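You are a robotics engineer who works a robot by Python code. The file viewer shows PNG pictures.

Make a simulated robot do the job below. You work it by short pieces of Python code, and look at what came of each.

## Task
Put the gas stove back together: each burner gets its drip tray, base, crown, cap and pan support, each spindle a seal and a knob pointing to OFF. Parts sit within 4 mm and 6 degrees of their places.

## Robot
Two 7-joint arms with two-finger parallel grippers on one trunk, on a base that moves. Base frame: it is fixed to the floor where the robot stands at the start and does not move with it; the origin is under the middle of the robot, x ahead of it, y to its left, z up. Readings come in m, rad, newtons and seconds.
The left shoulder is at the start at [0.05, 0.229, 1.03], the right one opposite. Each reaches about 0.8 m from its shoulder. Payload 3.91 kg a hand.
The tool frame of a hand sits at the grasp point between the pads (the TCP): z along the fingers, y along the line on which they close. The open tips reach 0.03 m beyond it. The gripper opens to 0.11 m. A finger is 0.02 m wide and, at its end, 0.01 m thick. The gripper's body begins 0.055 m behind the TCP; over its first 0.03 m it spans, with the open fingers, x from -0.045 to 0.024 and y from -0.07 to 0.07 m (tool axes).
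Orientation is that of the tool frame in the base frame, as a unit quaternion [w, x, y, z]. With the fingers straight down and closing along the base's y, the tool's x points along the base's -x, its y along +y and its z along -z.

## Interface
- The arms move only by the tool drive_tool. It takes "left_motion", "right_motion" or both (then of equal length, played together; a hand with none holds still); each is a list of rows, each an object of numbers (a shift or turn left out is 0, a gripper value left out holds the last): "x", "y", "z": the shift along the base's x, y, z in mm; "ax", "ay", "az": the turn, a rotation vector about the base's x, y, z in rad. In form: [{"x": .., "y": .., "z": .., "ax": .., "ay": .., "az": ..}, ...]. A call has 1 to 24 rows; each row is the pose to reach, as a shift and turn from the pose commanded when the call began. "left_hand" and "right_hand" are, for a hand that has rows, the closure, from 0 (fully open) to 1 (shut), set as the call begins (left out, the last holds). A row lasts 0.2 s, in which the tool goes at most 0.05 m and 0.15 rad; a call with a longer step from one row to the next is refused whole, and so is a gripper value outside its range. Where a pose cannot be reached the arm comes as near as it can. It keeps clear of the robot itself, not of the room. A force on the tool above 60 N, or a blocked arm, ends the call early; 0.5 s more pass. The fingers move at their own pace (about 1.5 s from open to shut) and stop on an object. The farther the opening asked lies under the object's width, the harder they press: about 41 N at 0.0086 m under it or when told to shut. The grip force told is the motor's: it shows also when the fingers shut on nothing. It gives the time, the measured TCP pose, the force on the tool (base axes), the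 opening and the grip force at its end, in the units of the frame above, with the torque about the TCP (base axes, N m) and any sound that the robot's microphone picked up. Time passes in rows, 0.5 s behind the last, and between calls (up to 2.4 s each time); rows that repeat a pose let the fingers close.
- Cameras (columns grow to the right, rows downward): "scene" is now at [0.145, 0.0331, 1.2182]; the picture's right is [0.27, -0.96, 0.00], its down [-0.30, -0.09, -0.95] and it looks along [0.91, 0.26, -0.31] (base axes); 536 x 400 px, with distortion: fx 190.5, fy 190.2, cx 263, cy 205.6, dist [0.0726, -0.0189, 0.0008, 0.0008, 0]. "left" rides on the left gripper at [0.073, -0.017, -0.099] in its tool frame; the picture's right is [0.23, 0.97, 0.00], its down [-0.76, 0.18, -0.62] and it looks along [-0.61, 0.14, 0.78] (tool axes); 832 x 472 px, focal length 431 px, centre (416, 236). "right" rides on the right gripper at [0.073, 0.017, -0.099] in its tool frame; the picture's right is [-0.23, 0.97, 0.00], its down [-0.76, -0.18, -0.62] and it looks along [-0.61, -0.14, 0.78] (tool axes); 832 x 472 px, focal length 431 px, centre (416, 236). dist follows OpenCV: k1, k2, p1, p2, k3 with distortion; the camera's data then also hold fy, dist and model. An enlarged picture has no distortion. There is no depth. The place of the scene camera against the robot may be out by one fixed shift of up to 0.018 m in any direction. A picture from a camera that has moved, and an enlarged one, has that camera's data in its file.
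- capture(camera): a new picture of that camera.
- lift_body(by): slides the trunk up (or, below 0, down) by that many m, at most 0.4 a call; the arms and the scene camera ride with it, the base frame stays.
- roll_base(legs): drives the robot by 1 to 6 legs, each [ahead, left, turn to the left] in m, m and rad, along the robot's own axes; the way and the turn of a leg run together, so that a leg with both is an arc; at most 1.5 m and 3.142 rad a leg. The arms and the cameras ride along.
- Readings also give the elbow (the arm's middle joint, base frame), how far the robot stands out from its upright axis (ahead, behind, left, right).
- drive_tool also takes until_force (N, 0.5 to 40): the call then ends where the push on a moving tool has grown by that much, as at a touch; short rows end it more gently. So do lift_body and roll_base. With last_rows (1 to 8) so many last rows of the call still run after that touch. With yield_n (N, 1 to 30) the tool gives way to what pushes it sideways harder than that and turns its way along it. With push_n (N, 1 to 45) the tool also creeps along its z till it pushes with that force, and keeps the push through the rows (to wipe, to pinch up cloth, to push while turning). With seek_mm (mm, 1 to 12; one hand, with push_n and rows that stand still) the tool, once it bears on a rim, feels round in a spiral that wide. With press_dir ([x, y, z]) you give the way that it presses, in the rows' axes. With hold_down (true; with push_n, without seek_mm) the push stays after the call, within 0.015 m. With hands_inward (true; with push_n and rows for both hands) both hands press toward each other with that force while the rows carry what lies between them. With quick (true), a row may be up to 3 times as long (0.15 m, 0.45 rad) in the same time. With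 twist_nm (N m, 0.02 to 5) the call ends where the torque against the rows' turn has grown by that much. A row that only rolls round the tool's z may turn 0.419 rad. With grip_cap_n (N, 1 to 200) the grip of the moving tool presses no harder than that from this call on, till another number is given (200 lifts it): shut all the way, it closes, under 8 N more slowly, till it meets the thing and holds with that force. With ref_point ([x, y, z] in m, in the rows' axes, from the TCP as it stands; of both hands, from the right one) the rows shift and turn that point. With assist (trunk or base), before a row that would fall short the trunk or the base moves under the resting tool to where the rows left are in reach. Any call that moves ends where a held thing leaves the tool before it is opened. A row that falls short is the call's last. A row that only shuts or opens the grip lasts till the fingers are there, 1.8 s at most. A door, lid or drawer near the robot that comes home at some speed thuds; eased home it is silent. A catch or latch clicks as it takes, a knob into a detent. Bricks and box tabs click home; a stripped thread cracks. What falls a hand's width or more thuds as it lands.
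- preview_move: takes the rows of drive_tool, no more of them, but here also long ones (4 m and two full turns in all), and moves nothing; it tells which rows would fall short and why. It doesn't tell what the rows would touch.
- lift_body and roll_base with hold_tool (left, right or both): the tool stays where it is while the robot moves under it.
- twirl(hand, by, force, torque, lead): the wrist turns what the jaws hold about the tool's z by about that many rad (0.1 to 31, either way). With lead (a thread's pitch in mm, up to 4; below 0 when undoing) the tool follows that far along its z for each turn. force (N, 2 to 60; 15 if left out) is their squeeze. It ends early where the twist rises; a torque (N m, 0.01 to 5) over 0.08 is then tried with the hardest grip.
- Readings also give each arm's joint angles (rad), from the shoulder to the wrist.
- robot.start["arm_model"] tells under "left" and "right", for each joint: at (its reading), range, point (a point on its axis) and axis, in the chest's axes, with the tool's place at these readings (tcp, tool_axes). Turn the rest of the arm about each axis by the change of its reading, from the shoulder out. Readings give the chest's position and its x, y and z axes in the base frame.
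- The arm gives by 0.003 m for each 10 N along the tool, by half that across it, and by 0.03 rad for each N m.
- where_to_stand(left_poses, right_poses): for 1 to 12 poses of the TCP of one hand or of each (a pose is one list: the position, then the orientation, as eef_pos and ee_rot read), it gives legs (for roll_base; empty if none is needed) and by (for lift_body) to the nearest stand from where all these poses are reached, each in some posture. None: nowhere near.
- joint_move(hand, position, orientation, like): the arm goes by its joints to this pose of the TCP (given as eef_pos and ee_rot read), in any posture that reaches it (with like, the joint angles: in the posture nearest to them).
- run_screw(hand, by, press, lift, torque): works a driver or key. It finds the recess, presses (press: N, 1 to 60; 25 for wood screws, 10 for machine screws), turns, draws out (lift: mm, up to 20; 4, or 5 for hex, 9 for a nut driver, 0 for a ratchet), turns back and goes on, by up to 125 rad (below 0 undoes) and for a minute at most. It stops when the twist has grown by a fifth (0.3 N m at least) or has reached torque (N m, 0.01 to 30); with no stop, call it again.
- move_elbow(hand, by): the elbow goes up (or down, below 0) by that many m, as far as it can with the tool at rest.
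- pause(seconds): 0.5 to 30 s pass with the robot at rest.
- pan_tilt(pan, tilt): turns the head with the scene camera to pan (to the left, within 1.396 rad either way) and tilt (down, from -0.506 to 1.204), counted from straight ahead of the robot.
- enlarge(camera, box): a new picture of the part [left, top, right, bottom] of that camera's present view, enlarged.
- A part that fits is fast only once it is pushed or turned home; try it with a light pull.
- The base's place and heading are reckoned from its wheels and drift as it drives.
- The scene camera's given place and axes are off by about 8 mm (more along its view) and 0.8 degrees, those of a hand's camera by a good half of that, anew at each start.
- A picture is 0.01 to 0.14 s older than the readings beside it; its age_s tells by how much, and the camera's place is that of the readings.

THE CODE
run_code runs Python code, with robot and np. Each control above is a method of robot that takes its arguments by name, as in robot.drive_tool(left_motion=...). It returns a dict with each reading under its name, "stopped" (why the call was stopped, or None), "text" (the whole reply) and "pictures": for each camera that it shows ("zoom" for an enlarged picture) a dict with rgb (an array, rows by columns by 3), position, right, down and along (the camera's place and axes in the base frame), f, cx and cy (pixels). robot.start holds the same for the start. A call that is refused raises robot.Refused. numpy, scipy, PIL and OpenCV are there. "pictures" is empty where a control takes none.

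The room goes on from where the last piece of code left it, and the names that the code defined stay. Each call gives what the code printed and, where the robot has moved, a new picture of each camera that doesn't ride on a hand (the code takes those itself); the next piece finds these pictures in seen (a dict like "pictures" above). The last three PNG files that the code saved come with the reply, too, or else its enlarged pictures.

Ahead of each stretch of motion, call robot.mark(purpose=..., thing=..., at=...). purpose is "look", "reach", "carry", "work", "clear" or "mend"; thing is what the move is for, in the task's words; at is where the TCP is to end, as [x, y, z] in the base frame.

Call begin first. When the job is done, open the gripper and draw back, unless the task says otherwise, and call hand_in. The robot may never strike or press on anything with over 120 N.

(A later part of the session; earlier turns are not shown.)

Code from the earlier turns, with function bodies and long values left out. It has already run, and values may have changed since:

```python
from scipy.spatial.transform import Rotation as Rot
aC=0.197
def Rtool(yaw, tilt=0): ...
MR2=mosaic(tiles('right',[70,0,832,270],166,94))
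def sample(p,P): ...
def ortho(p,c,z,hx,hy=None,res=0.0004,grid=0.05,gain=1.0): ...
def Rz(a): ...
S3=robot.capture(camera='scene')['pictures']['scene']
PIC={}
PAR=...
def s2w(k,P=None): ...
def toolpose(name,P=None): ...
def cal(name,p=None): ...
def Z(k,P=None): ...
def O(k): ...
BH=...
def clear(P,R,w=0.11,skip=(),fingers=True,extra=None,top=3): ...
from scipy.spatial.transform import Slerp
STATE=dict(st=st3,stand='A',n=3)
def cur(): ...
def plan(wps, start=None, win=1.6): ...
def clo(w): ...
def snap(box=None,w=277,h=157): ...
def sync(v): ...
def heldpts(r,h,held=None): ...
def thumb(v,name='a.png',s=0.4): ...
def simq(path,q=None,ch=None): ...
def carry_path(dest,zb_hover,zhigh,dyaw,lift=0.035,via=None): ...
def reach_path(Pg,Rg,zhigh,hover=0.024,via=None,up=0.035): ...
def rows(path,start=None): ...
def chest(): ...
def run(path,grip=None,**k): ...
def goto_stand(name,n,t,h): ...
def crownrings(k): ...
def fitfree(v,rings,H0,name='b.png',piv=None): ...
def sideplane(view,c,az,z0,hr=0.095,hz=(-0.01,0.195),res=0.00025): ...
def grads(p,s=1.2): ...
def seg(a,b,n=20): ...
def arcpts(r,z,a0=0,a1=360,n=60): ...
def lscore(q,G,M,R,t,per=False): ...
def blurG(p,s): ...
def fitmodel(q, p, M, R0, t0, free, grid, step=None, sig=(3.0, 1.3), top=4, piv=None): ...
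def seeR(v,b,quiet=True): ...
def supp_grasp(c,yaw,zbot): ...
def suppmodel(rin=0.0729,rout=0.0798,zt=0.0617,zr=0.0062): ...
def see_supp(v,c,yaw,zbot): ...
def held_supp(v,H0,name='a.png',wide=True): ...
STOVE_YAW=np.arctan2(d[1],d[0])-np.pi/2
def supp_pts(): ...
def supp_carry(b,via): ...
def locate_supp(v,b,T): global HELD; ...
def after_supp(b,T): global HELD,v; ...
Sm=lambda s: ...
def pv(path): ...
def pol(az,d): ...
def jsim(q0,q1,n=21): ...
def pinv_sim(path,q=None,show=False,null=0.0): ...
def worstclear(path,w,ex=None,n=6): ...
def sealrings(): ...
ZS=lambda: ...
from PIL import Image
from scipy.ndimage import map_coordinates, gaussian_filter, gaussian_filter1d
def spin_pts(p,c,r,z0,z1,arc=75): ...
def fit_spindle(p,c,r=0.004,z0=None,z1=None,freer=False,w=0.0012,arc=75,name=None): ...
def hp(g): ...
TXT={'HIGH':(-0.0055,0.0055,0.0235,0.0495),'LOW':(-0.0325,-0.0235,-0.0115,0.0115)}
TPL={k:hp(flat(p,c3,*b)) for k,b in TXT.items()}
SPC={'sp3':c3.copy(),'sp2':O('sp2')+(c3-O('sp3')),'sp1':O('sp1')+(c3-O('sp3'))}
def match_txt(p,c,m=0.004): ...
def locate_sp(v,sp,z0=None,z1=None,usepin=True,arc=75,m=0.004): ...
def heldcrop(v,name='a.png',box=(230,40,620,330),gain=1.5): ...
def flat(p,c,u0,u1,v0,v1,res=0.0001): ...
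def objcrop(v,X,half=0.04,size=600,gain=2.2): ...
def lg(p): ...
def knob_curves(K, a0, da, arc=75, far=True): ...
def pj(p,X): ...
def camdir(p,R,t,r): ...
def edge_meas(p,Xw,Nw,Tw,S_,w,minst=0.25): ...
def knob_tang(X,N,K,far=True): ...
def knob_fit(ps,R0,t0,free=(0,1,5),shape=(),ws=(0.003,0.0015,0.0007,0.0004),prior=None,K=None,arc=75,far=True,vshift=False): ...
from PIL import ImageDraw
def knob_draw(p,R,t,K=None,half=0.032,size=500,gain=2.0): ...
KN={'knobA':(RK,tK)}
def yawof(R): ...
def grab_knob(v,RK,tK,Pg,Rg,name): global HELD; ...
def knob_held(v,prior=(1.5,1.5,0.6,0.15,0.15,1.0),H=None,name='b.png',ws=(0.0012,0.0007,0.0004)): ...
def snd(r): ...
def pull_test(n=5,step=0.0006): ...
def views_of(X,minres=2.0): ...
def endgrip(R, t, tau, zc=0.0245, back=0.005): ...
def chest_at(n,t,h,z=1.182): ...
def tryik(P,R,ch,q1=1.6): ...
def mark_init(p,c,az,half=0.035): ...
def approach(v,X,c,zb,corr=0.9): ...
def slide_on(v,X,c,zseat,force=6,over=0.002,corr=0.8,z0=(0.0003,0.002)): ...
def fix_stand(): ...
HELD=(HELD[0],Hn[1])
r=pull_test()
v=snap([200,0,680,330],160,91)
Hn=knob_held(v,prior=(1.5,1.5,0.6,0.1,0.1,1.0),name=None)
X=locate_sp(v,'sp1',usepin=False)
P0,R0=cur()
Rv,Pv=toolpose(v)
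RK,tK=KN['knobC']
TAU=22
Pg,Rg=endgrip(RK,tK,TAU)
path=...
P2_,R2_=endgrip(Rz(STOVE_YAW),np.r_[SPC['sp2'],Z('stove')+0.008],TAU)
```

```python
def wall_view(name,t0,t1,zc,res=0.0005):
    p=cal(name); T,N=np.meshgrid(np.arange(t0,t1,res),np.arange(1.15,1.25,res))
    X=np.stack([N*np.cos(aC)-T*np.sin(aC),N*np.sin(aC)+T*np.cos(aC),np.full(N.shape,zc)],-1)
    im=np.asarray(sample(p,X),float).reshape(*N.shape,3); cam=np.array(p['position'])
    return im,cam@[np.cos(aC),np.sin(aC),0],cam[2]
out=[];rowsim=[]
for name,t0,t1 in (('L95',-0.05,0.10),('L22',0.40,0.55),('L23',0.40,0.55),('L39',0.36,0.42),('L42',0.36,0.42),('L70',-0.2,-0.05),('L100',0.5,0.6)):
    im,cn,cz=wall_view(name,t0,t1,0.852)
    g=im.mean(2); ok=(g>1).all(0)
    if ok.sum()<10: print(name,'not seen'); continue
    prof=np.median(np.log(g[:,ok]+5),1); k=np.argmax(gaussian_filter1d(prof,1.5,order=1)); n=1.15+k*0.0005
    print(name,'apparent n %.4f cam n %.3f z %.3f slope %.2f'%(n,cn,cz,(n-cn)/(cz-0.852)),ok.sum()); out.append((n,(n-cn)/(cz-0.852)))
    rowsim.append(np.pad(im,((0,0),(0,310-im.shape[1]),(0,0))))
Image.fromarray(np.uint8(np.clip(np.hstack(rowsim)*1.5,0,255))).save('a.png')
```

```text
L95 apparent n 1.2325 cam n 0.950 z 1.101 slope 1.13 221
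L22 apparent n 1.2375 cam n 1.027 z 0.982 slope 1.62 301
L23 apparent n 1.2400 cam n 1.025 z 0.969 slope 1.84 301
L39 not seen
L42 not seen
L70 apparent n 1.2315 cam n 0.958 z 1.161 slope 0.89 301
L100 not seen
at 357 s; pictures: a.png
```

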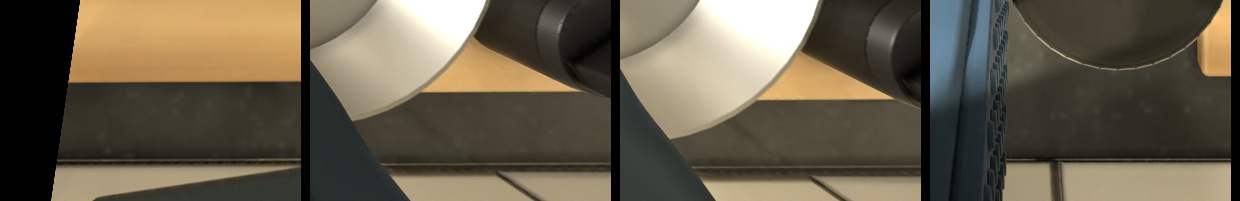

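```python
robot.mark(purpose='reach',thing='knob',at=[float(x) for x in Pg])
r=run(path,grip=clo(0.054))
v=snap([100,0,760,330],208,118)
RK2,tK2,_=knob_fit([cal(v)],RK,tK,free=(0,1,2,5),prior=[3,3,1,1,1,3])
P0,R0=cur(); Rv,Pv=toolpose(v); print((Pv-P0)*1e3,(tK2-tK)*1e3,np.degrees(yawof(RK2)))
knob_draw(cal(v),RK2,tK2,size=800,half=0.055).save('a.png')
```

```text
t 362.6 pos [1.0154 0.6545 0.9376] F [0.1, -0.3, 0.6] w 0.0547 gf 0.1 q [ 1.42  1.81 -1.8   0.72  1.63 -1.06  0.72] ez 1.17 cz 1.170 off [-0.5 -2.2 -2.1] [-4.  4.  1.]
view L105 (1320, 2640, 3)
knob fit: shift [ 0.16 -0.19 -0.54] turn [ 0.    0.   -0.71] inliers 97/150 med 0.031
[ 0.1512 -1.577  -1.0692] [ 0.014   0.2491 -0.5411] 135.32221087871628
at 363 s; pictures: scene, a.png
```

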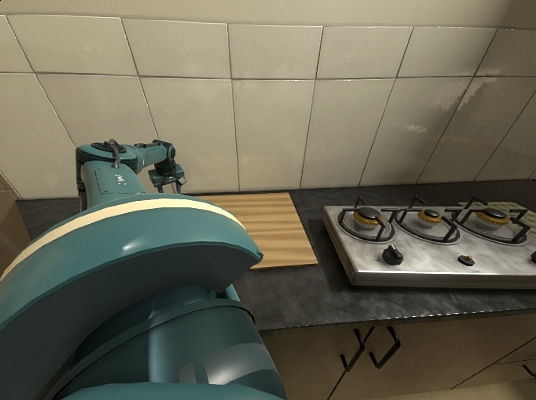

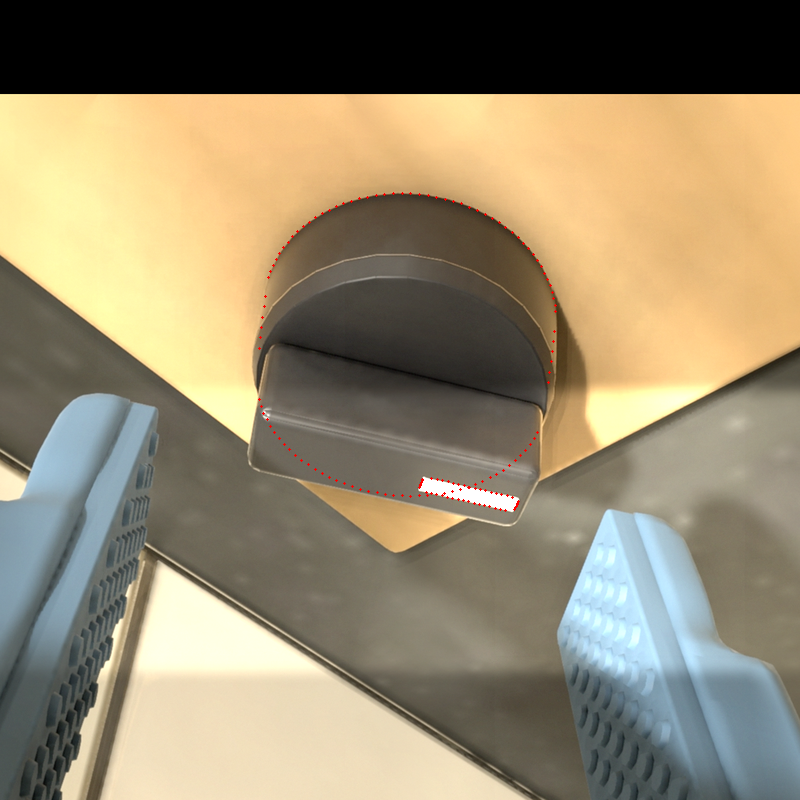

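```python
STATE['pose']=(P0+0.5*(Pv-P0),R0)
Pg,Rg=endgrip(RK2,tK2,TAU)
v=grab_knob(v,RK2,tK2,Pg,Rg,'knobC')
HC0=(Rg.T@RK2,Rg.T@(tK2-Pg)); print(np.round(HC0[1]*1e3,2),np.round(HC0[0],3))
Hn=knob_held(v,H=HC0,prior=(1.5,1.5,1.5,0.15,0.15,1.0),name=None,ws=(0.002,0.001,0.0006,0.0004))
print(np.degrees(Rot.from_matrix(HC0[0].T@Hn[0]).as_rotvec()))
```

```text
t 363.9 pos [1.0175 0.6574 0.9201] F [-0.7, 0.0, -1.0] w 0.0547 gf 0.1 q [ 1.44  1.78 -1.92  0.68  1.72 -1.    0.68] ez 1.17 cz 1.170 off [1.7 0.4 0.9] [-4.  5. -3.]
t 364.9 pos [1.0163 0.6576 0.9196] F [-0.1, -0.5, 0.2] w 0.0367 gf 41.0 q [ 1.44  1.78 -1.92  0.68  1.72 -1.    0.68] ez 1.17 cz 1.170 off [0.3 0.6 0.3] [-4.  2. -4.]
view L106 (1416, 2342, 3)
knob fit: shift [-0.47 -0.1   0.02] turn [ 0.68 -0.43  0.49] inliers 98/150 med 0.025
held [ 9.2   0.09 48.04] 
 [[ 0.007  0.925 -0.379]
 [ 1.    -0.012 -0.01 ]
 [-0.014 -0.379 -0.925]]
[ 9.18  0.   47.72] [[-0.     0.927 -0.375]
 [ 1.     0.     0.   ]
 [ 0.    -0.375 -0.927]]
knob fit: shift [ 0.08 -0.11 -0.26] turn [ 0.07 -0.58  0.61] inliers 97/150 med 0.025
held [ 9.17  0.08 48.  ] axis [-376.  -10. -927.] yaw 90.35
[ 0.0724 -0.5752  0.6089]
at 365 s; pictures: scene, a.png
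```

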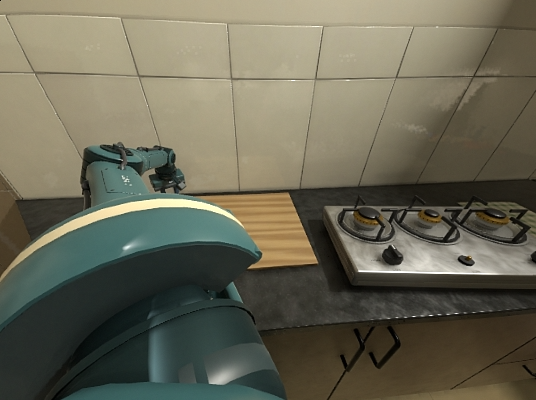

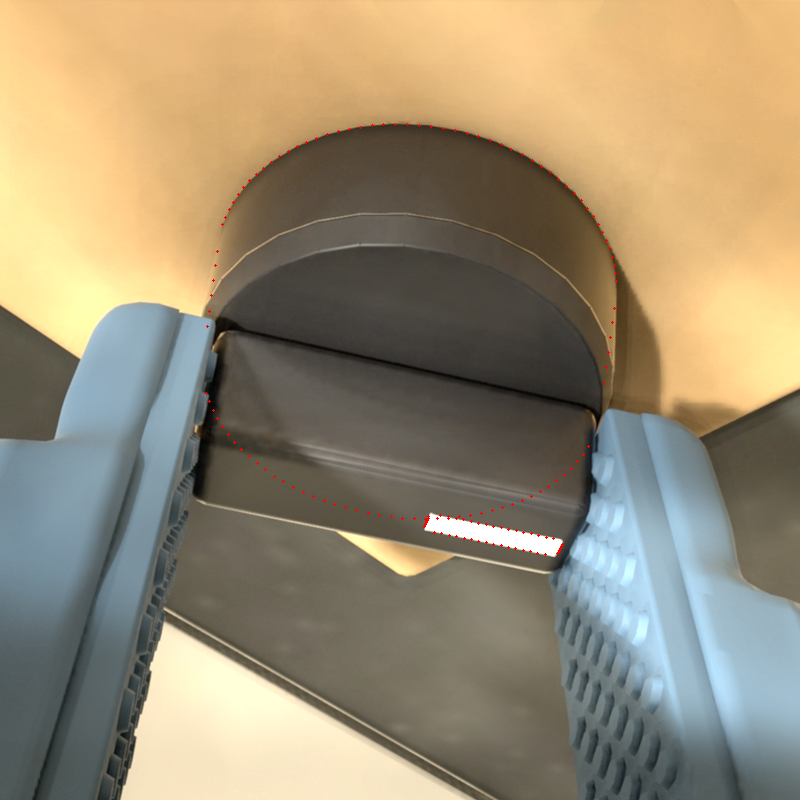

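```python
HELD=(HC0[0],Hn[1])
sync(v); P0,R0=cur()
dy=STOVE_YAW-yawof(R0@HELD[0]); print(np.degrees(dy))
via=[(0.975,0.55,0.975,0.1),(0.86,0.25,1.015,0.45),(0.76,0.02,1.045,0.75),(0.735,-0.15,1.045,0.95)]
path,Pe,Re=carry_path(SPC['sp2'],Z('stove')+0.027,1.045,dy,via=via)
exk=heldpts(0.021,0.029)
print(len(path),worstclear(path,0.038,exk,n=8)); qe=pinv_sim(path); simq(path); print(pv(path))
for P,R in path: print(np.round(P,3), np.round(np.degrees(np.arccos((R@HELD[0])[2,2])),1))
thumb(v)
```

```text
-128.85098552461568
30 [('board', (8, 0)), ('wall', (13, 0)), ('sp2', (18, 28)), ('b1', (20, 20)), ('sp1', (24, 20)), ('stove', (27, 29)), ('b2', (28, 25))]
   pinv: end [ 1.48  0.28 -1.27  0.85  1.31 -1.33  0.02] err 0.000 margin 0.45 elbow low 1.15 dq 0.23
model: end q [ 1.49  0.29 -1.31  0.85  1.35 -1.32  0.02] margin 0.45 q4 0.69..2.17 elbow low 1.15 end 1.15 err 0.000 ('wall', 73)
every row is in reach
[1.016 0.657 0.928] 0.4
[1.015 0.654 0.947] 0.4
[1.005 0.629 0.96 ] 0.4
[0.991 0.591 0.967] 0.4
[0.976 0.553 0.974] 0.4
[0.962 0.515 0.98 ] 0.4
[0.947 0.477 0.985] 0.4
[0.932 0.439 0.99 ] 0.4
[0.918 0.401 0.995] 0.4
[0.903 0.363 1.   ] 0.3
[0.889 0.325 1.005] 0.3
[0.874 0.287 1.01 ] 0.3
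[0.859 0.249 1.015] 0.3
[0.843 0.211 1.02 ] 0.3
[0.827 0.174 1.025] 0.2
[0.811 0.136 1.03 ] 0.2
[0.794 0.099 1.035] 0.2
[0.778 0.061 1.04 ] 0.2
[0.763 0.024 1.044] 0.1
[ 0.755 -0.016  1.045] 0.1
[ 0.749 -0.057  1.045] 0.1
[ 0.743 -0.098  1.045] 0.1
[ 0.739 -0.138  1.045] 0.0
[ 0.75  -0.179  1.045] 0.0
[ 0.761 -0.215  1.042] 0.0
[ 0.756 -0.241  1.033] 0.0
[ 0.752 -0.256  1.023] 0.0
[ 0.751 -0.258  1.015] 0.0
[ 0.751 -0.258  1.011] 0.0
[ 0.751 -0.258  1.01 ] 0.0
at 365 s; pictures: scene, a.png
```

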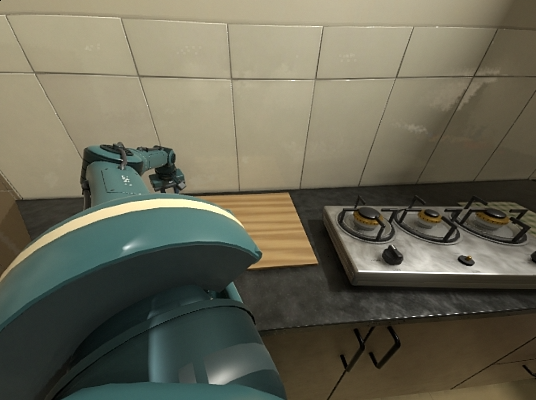

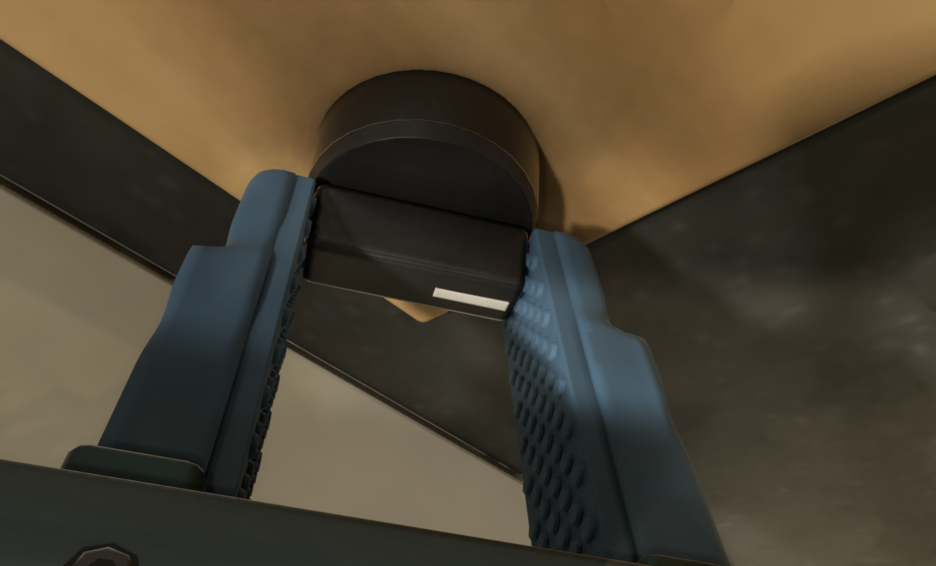

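```python
TXT['OFF']=(0.0225,0.0335,-0.0105,0.0105)
TPL['OFF']=hp(flat(cal('L99'),SPC['sp1'],*TXT['OFF']))
Image.fromarray(np.uint8(np.clip(128+TPL['OFF'][::-1,::-1]*150,0,255))).resize((630,330)).save('c.png')
robot.mark(purpose='carry',thing='knob',at=[float(x) for x in P2_])
r=run(path)
v=snap([200,0,680,330],160,91)
Hn=knob_held(v,prior=(1.5,1.5,1.0,0.3,0.3,1.0)); print(np.degrees(Rot.from_matrix(HC0[0].T@Hn[0]).as_rotvec())); HELD=(HELD[0],Hn[1])
print([(k,round(float(s),2),np.round((b-a)*1e3,1)) for a,b,s,k in match_txt(cal(v),SPC['sp2'])])
X=locate_sp(v,'sp2',usepin=False)
Rv,Pv=toolpose(v); print('mark az',np.degrees(yawof(Rv@Hn[0])),(Pv-cur()[0])*1e3)
heldcrop(v,box=(200,0,680,330))
```

```text
t 371.6 pos [ 0.7505 -0.2568  1.0087] F [-0.5, 0.1, -1.1] w 0.0366 gf 40.8 q [ 1.48  0.3  -1.28  0.87  1.32 -1.33  0.03] ez 1.14 cz 1.164 off [-0.6  1.2 -1.3] [-3.  4.  1.]
view L107 (1711, 2491, 3)
knob fit: shift [-0.03 -0.27 -0.49] turn [ 0.87 -0.1  -0.26] inliers 82/150 med 0.054
held [ 9.11  0.05 48.55] axis [-389.   -2. -921.] yaw 89.72
[ 0.8651 -0.1038 -0.2593]
[('LOW', 0.99, array([ 0.4, -0.3])), ('LOW', 0.98, array([ 0.4, -0.3])), ('OFF', 0.96, array([ 0.3, -0.2])), ('OFF', 0.97, array([ 0.3, -0.2]))]
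prints 4 camera shift [-0.12  0.44  0.18 -2.12] res 0.02
part - pin, mm [-0.46  0.76] bottom above stove 25.7 tilt mrad [1.8 1.3]
mark az 6.161983496069131 [-0.1584  0.6011 -0.3154]
at 372 s; pictures: scene, c.png, b.png, a.png
```

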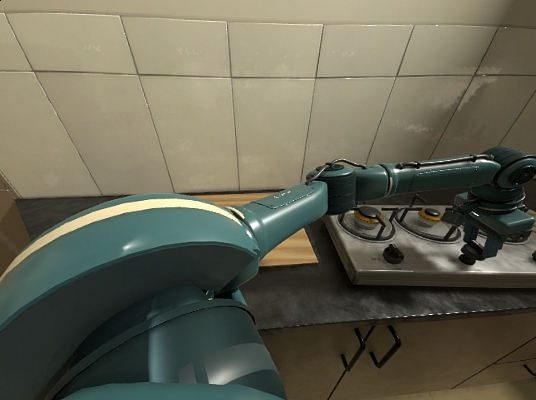

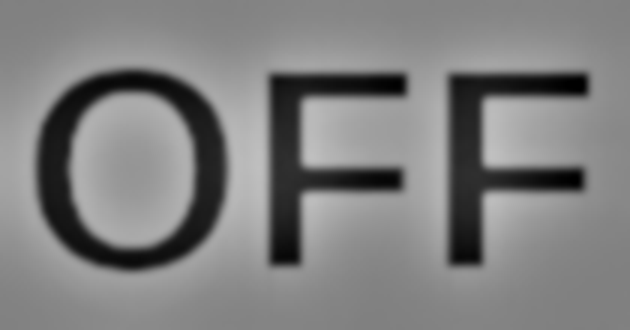

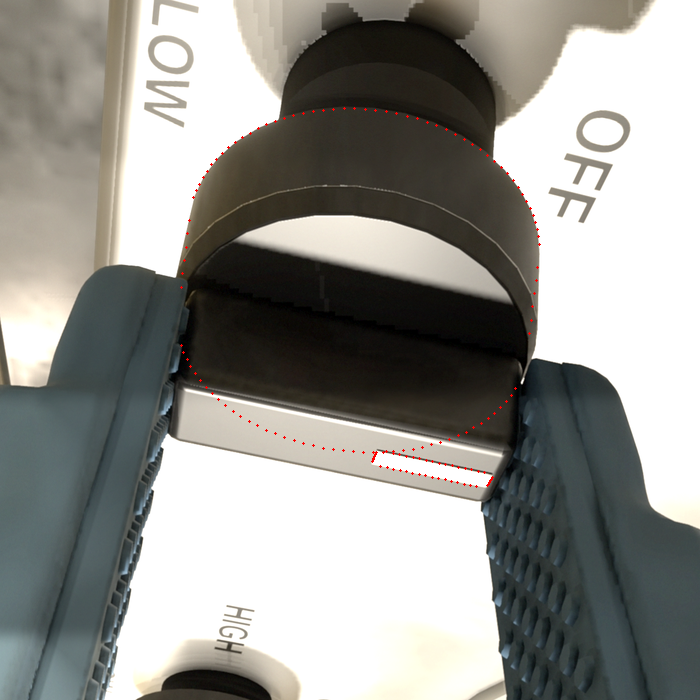

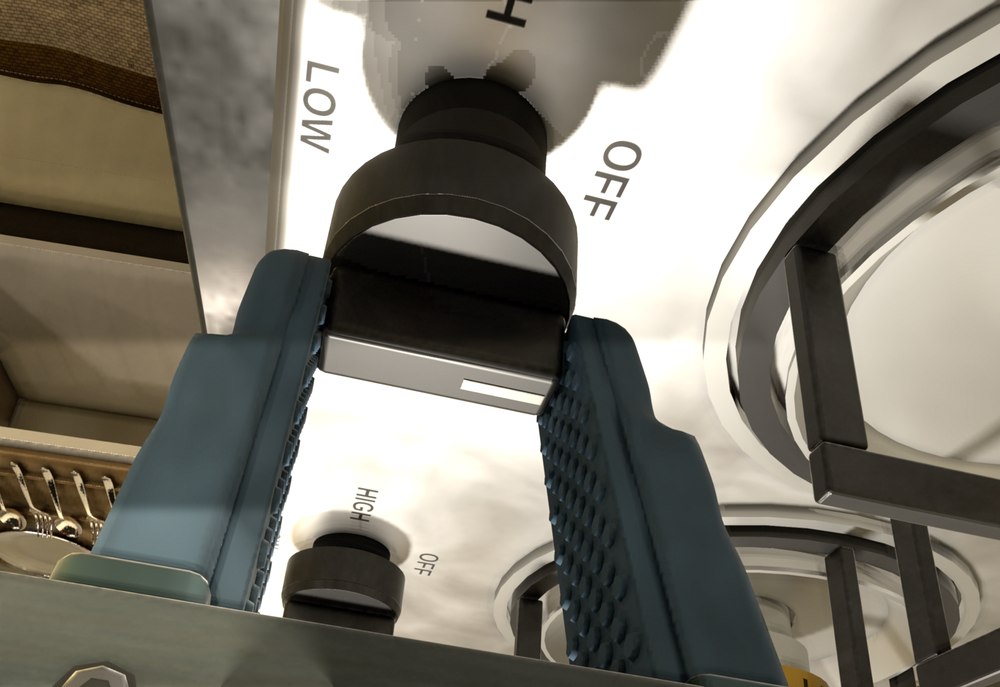

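```python
robot.mark(purpose='work',thing='knob',at=[float(x) for x in P2_])
r=slide_on(v,X,SPC['sp2'],Z('stove')+0.0085,corr=0.6,force=6,over=0.003,z0=(0.0025,0.005,0.008)); print(snd(r)); snapped=any('snap' in s for s in snd(r))
v=snap([200,0,680,330],160,91)
Hn=knob_held(v,prior=(1.5,1.5,1.0,0.3,0.3,1.0),name=None); print(np.degrees(Rot.from_matrix(HC0[0].T@Hn[0]).as_rotvec()))
X=locate_sp(v,'sp2',usepin=False)
Rv,Pv=toolpose(v); print('mark az',np.degrees(yawof(Rv@Hn[0])))
heldcrop(v,box=(200,0,680,330))
```

```text
t 373.3 pos [ 0.7521 -0.2578  0.9928] F [0.2, -2.6, 2.9] w 0.0366 gf 41.4 q [ 1.46  0.29 -1.28  0.86  1.31 -1.31  0.02] ez 1.14 cz 1.164 off [ 1.1 -0.4  3.9] [2. 2. 0.]
   >> heard: snap
['heard: snap']
view L108 (1711, 2491, 3)
knob fit: shift [-0.01  0.16  0.21] turn [ 0.11 -0.19 -1.64] inliers 91/150 med 0.039
held [ 9.18  0.04 48.3 ] axis [-376.   -3. -926.] yaw 88.41
[ 0.107  -0.1949 -1.6417]
prints 5 camera shift [-0.51  0.58 -0.02 -0.92] res 0.08
part - pin, mm [0.   0.04] bottom above stove 8.8 tilt mrad [ 5.4 -1.7]
mark az 4.794717126111445
at 373 s; pictures: scene, a.png
```

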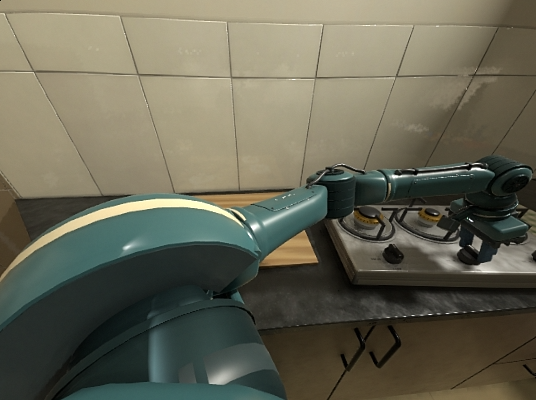

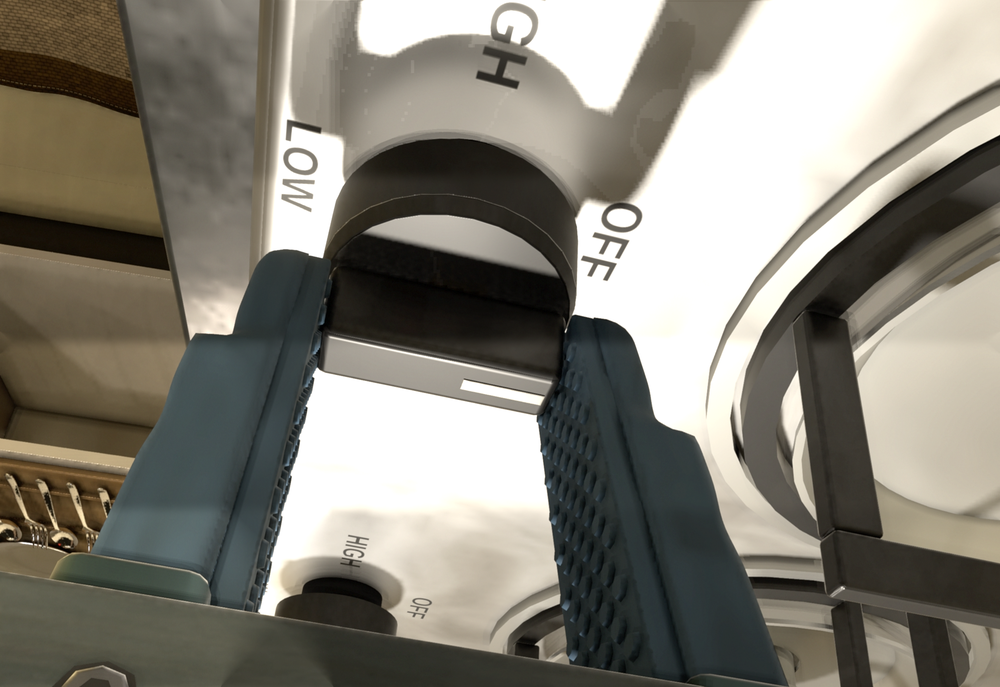

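```python
r=pull_test()
v=snap([200,0,680,330],160,91)
X=locate_sp(v,'sp2',usepin=False)
BH['sp2']=[(0.021,0.038)]
sh_=Image.new('RGB',(1600,1100))
sh_.paste(Image.fromarray(S3['rgb']).crop((336,250,536,400)).resize((800,600),Image.LANCZOS),(0,0))
s=robot.capture(camera='scene')['pictures']['scene']
sh_.paste(Image.fromarray(s['rgb']).crop((336,250,536,400)).resize((800,600),Image.LANCZOS),(800,0))
im=Image.fromarray(np.uint8(np.clip(MR2['rgb']*1.4,0,255))) if isinstance(MR2,dict) else None
if im: sh_.paste(im.resize((800,454)),(0,620))
l=robot.capture(camera='left')['pictures']['left']; sh_.paste(Image.fromarray(np.uint8(np.clip(l['rgb']*1.4,0,255))).resize((800,454)),(800,620))
sh_.save('a.png')
```

```text
t 375.0 pos [ 0.7521 -0.2578  0.9927] F [1.2, -0.9, 0.7] w 0.0366 gf 41.3 q [ 1.46  0.29 -1.28  0.86  1.31 -1.31  0.02] ez 1.14 cz 1.164 off [ 1.  -0.4  0.4] [ 1. -0.  2.]
   >> stopped in row 5 (left hand): the force on the tool changed by as much as was asked; the commanded pose now lies on the row's line, as far along as the tool got
[] [1.2, -0.9, 0.7]
view L109 (1711, 2491, 3)
prints 5 camera shift [-0.54  0.54  0.02 -0.82] res 0.07
part - pin, mm [-0.02  0.01] bottom above stove 8.8 tilt mrad [ 4.8 -1.7]
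at 375 s; pictures: scene, a.png
```

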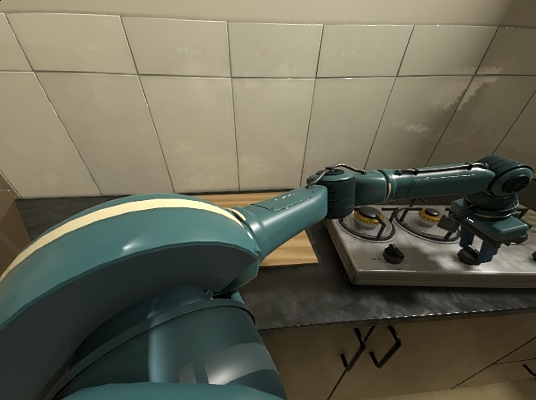

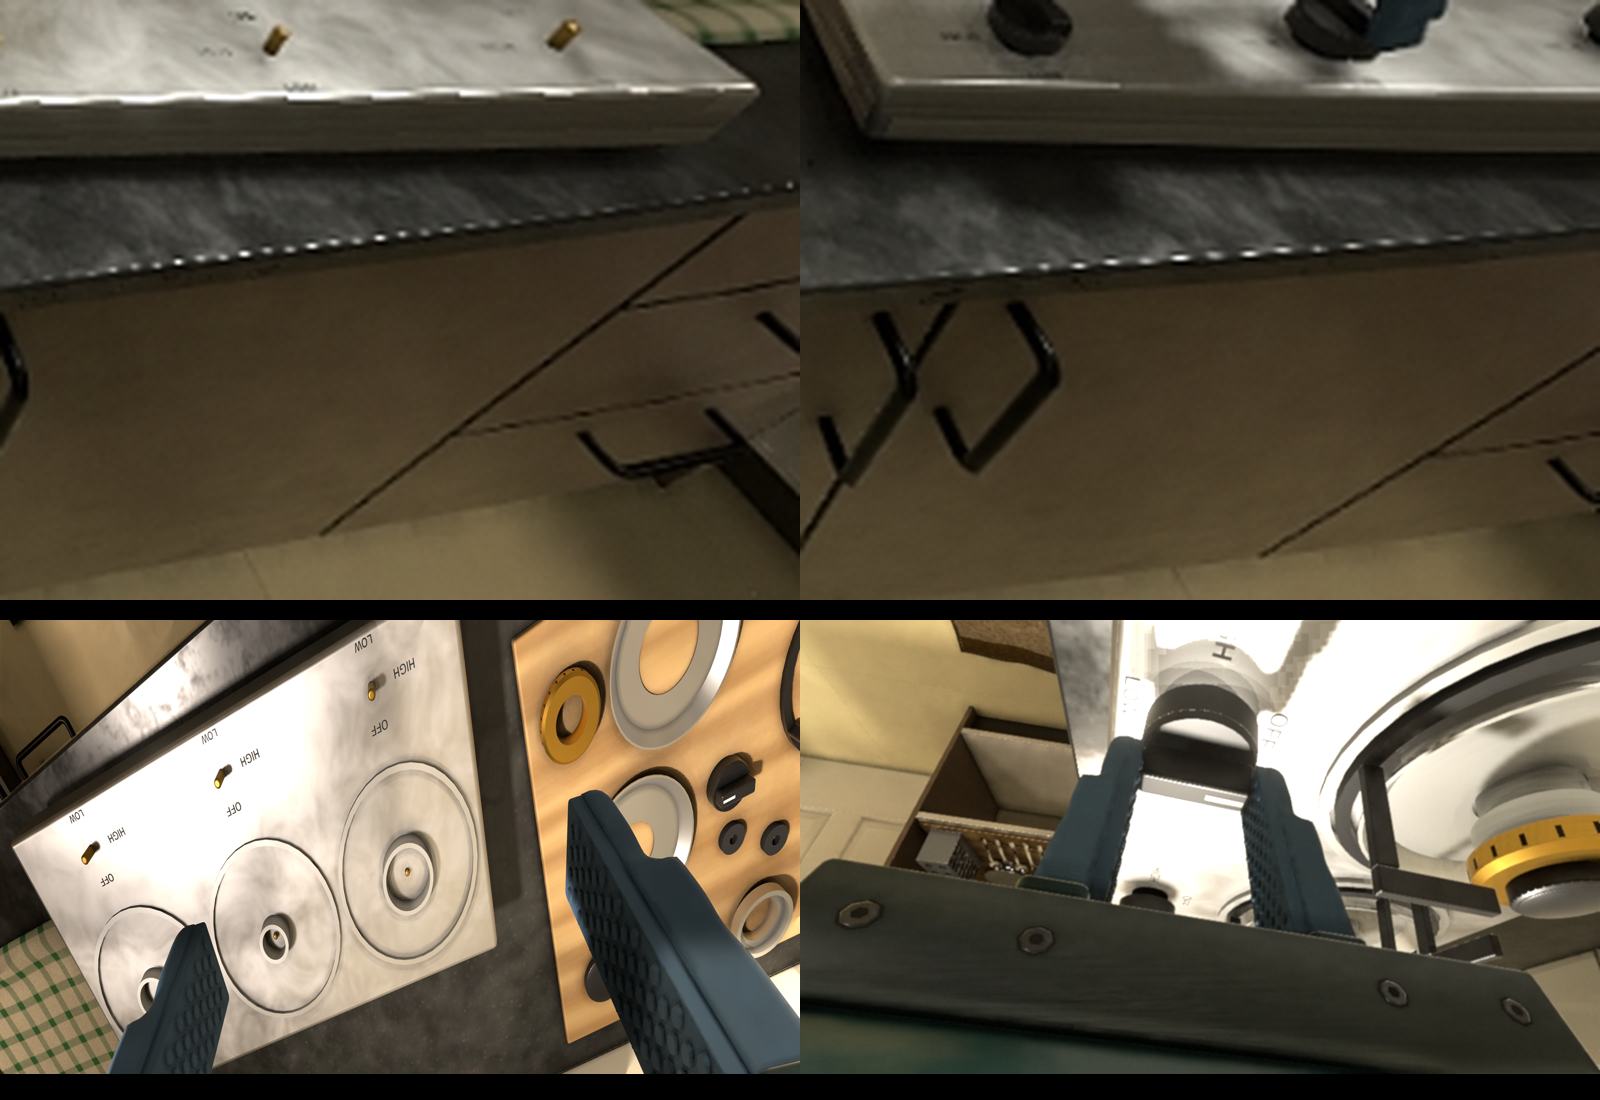

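```python
P0,R0=cur(); Rv,Pv=toolpose(v); print((Pv-P0)*1e3)
STATE['pose']=(Pv+[0,0,0.0005],R0); P0,R0=cur()
PF=np.array([0.68,0.0,1.185]); RF=Rtool(np.radians(-48),np.radians(10))
sl=Slerp([0,1],Rot.from_matrix([R0,RF]))
path=[(P0,R0)]+plan([(P0+[0,0.004,0.03],R0,0.55),(P0+[-0.012,0.03,0.075],sl(0.1).as_matrix(),1),(PF,RF,1)])
k=next(i for i,(P,R) in enumerate(path) if P[2]>P0[2]+0.07)+1
print(len(path),k,worstclear(path[:k],0.052),worstclear(path[k-1:],0.11)); qe=pinv_sim(path); txt=pv(path); print(txt)
assert txt.startswith('every')
robot.mark(purpose='clear',thing='knob',at=[float(x) for x in PF])
r=run(path[:k],grip=clo(0.052))
assert not r['stopped']
r=run(path[k:],grip=0.0)
v=snap([0,0,832,400])
im=PIC[v]['rgb']; Image.fromarray(np.uint8(255*np.clip(im/255.*1.2,0,1)**0.85)).resize((1700,int(1700*im.shape[0]/im.shape[1])),Image.LANCZOS).save('a.png')
```

```text
[-0.8177 -0.0179 -0.473 ]
11 5 [('sp2', (5, 0)), ('b2', (16, 0)), ('stove', (26, 0)), ('sp1', (56, 0)), ('b1', (65, 0)), ('board', (89, 0))] [('b2', (64, 0)), ('b1', (78, 0)), ('sp2', (98, 0)), ('sp1', (108, 1)), ('stove', (115, 0)), ('board', (178, 0))]
   pinv: end [ 1.8   0.83 -1.16  1.83  1.72 -2.01  1.15] err 0.000 margin 0.00 elbow low 1.14 dq 0.17
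every row is in reach
t 376.7 pos [ 0.729  -0.1984  1.0835] F [-0.3, -0.6, -0.7] w 0.0517 gf 0.1 q [ 1.56  0.46 -1.22  1.23  1.33 -1.57  0.35] ez 1.17 cz 1.164 off [-2.9  0.9  1.3] [-5. -2. -2.]
t 378.3 pos [0.6784 0.0018 1.1828] F [0.6, 0.4, -0.2] w 0.1097 gf 0.1 q [ 2.03  0.87 -1.46  1.85  1.83 -1.84  1.12] ez 1.26 cz 1.164 off [-1.6  1.8 -2.2] [-1. -0. -5.]
view L110 (1201, 2499, 3)
at 378 s; pictures: scene, a.png
```

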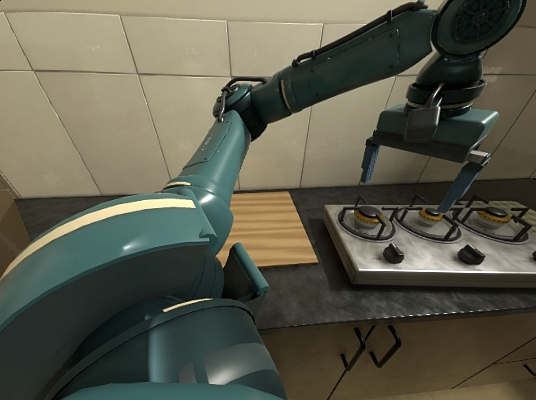

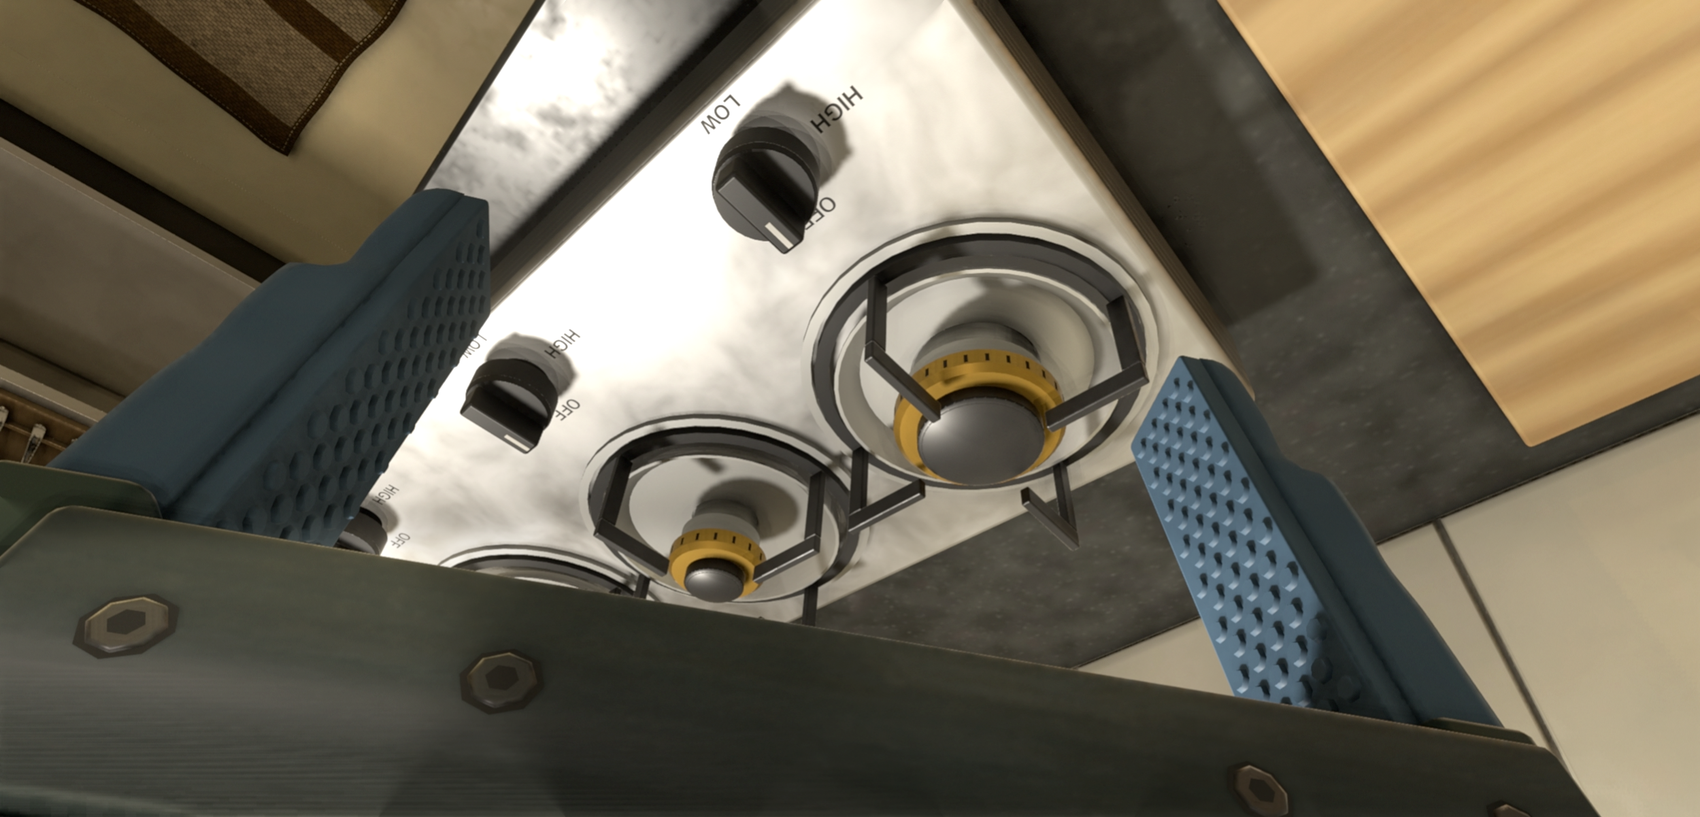

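```python
VF=v
_=locate_sp(v,'sp1',usepin=False)
p=cal(v)
for sp in ('sp1','sp2'):
    R,t,_=knob_fit([p],Rz(STOVE_YAW),np.r_[SPC[sp],Z('stove')+0.0085],free=(0,1,5),ws=(0.0015,0.001,0.0006))
    print(sp,'off mm',np.round((t[:2]-SPC[sp])*1e3,1),'mark - OFF deg %.1f'%np.degrees(yawof(R)-STOVE_YAW))
for b in ('b1','b2'):
    R,t,yw=see_supp(v,O(b),STOVE_YAW,Z('stove')); print(b,'support off',np.round((t-np.r_[O(b),Z('stove')])*1e3,1),'yaw %.1f'%np.degrees(yw-STOVE_YAW))
z1=robot.enlarge(camera='scene',box=[320,180,536,300])['pictures']['zoom']
rr=robot.capture(camera='right')['pictures']['right']
z2=robot.enlarge(camera='scene',box=[446,186,536,276])['pictures']['zoom']
sh_=Image.new('RGB',(1500,1350))
g=lambda a,k=1.3:Image.fromarray(np.uint8(255*np.clip(a/255.*k,0,1)**0.85))
a=g(z1['rgb']); sh_.paste(a.resize((1500,int(1500*a.size[1]/a.size[0])),Image.LANCZOS),(0,0))
sh_.paste(g(rr['rgb']),(0,870)); a=g(z2['rgb']); sh_.paste(a.resize((int(472*a.size[0]/a.size[1]),472),Image.LANCZOS),(850,870))
sh_.save('a.png')
```

```text
prints 5 camera shift [-0.43  0.76  0.92 -0.26] res 0.07
part - pin, mm [-54.41  89.38] bottom above stove 199.6 tilt mrad [ 137.5 -153.8]
knob fit: shift [ 0.11 -0.22  0.  ] turn [ 0.  0. -1.] inliers 116/150 med 0.049
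sp1 off mm [ 0.1 -0.2] mark - OFF deg -1.0
knob fit: shift [ 0.07 -0.94  0.  ] turn [ 0.   0.  -0.5] inliers 74/150 med 0.068
sp2 off mm [ 0.2 -0.9] mark - OFF deg -0.5
fit [0.698, 0.698, 0.698, 0.691] [ 0.74 -0.28  0.12  0.02]
[ 0.8751 -0.0707  0.9351] 6.293875509237753
b1 support off [ 0.8 -0.2  0.1] yaw 0.0
fit [0.556, 0.555, 0.553, 0.543] [ 1.79 -1.73 -0.96 -0.32]
[ 0.8963 -0.2529  0.9341] 5.954278523991523
b2 support off [ 2.  -1.5 -1. ] yaw -0.3
at 378 s; pictures: a.png
```

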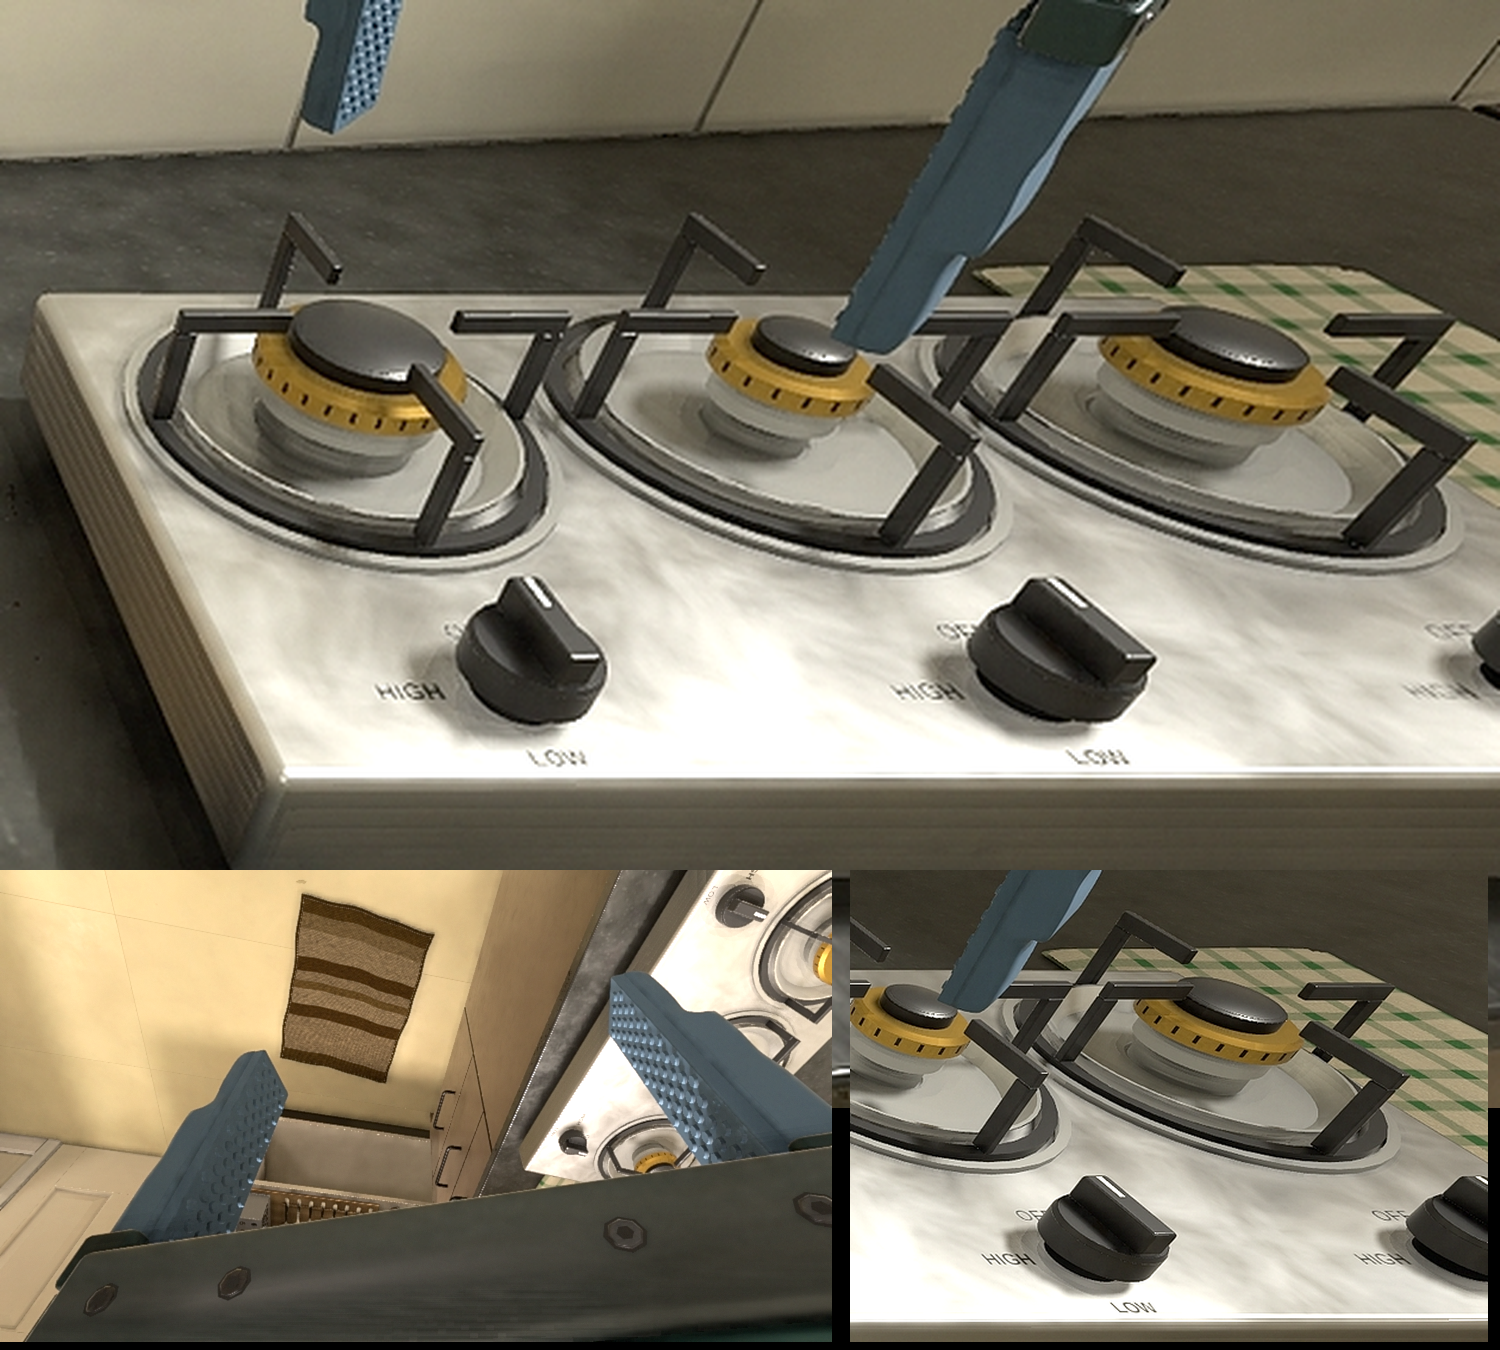

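```python
z3=robot.enlarge(camera='right',box=[530,230,690,320])['pictures']['zoom']
cam=np.array(z3['position']); Rs,ts=s2w('C',PAR) 
q=dict(z3); q['position']=Rs@cam+ts
for k in ('right','down','along'): q[k]=Rs@np.array(z3[k])
c=SPC['sp3']; o=ortho(q,c,Z('stove')+0.0375,0.035,res=0.0001,grid=0)
m=(o.astype(float).mean(2)); a=Image.fromarray(np.uint8(np.clip(z3['rgb']*1.1,0,255))); a=a.resize((1000,int(1000*a.size[1]/a.size[0])),Image.LANCZOS)
oi=Image.fromarray(np.uint8(np.clip(o*1.6,0,255))).resize((560,560)); d=ImageDraw.Draw(oi)
for off in (-120,120): d.line([280+off+250*np.sin(STOVE_YAW),280+250*np.cos(STOVE_YAW),280+off-250*np.sin(STOVE_YAW),280-250*np.cos(STOVE_YAW)],fill=(255,0,0))
sh_=Image.new('RGB',(1560,570)); sh_.paste(a,(0,0)); sh_.paste(oi,(1000,0)); sh_.save('a.png')
print(r['left_gripper_width'],r['right_gripper_width'])
```

```text
0.1097 0.1099
at 378 s; pictures: a.png
```

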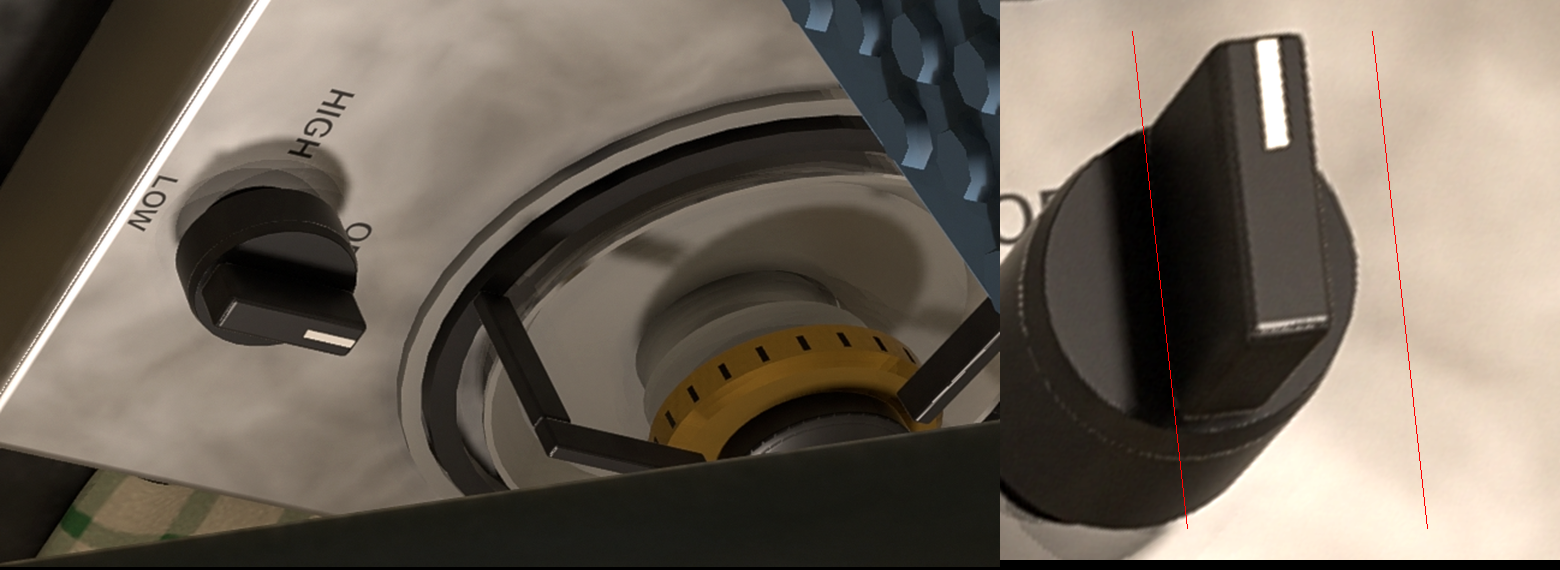

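Request:
hand_in()

```text
Handed in.
```

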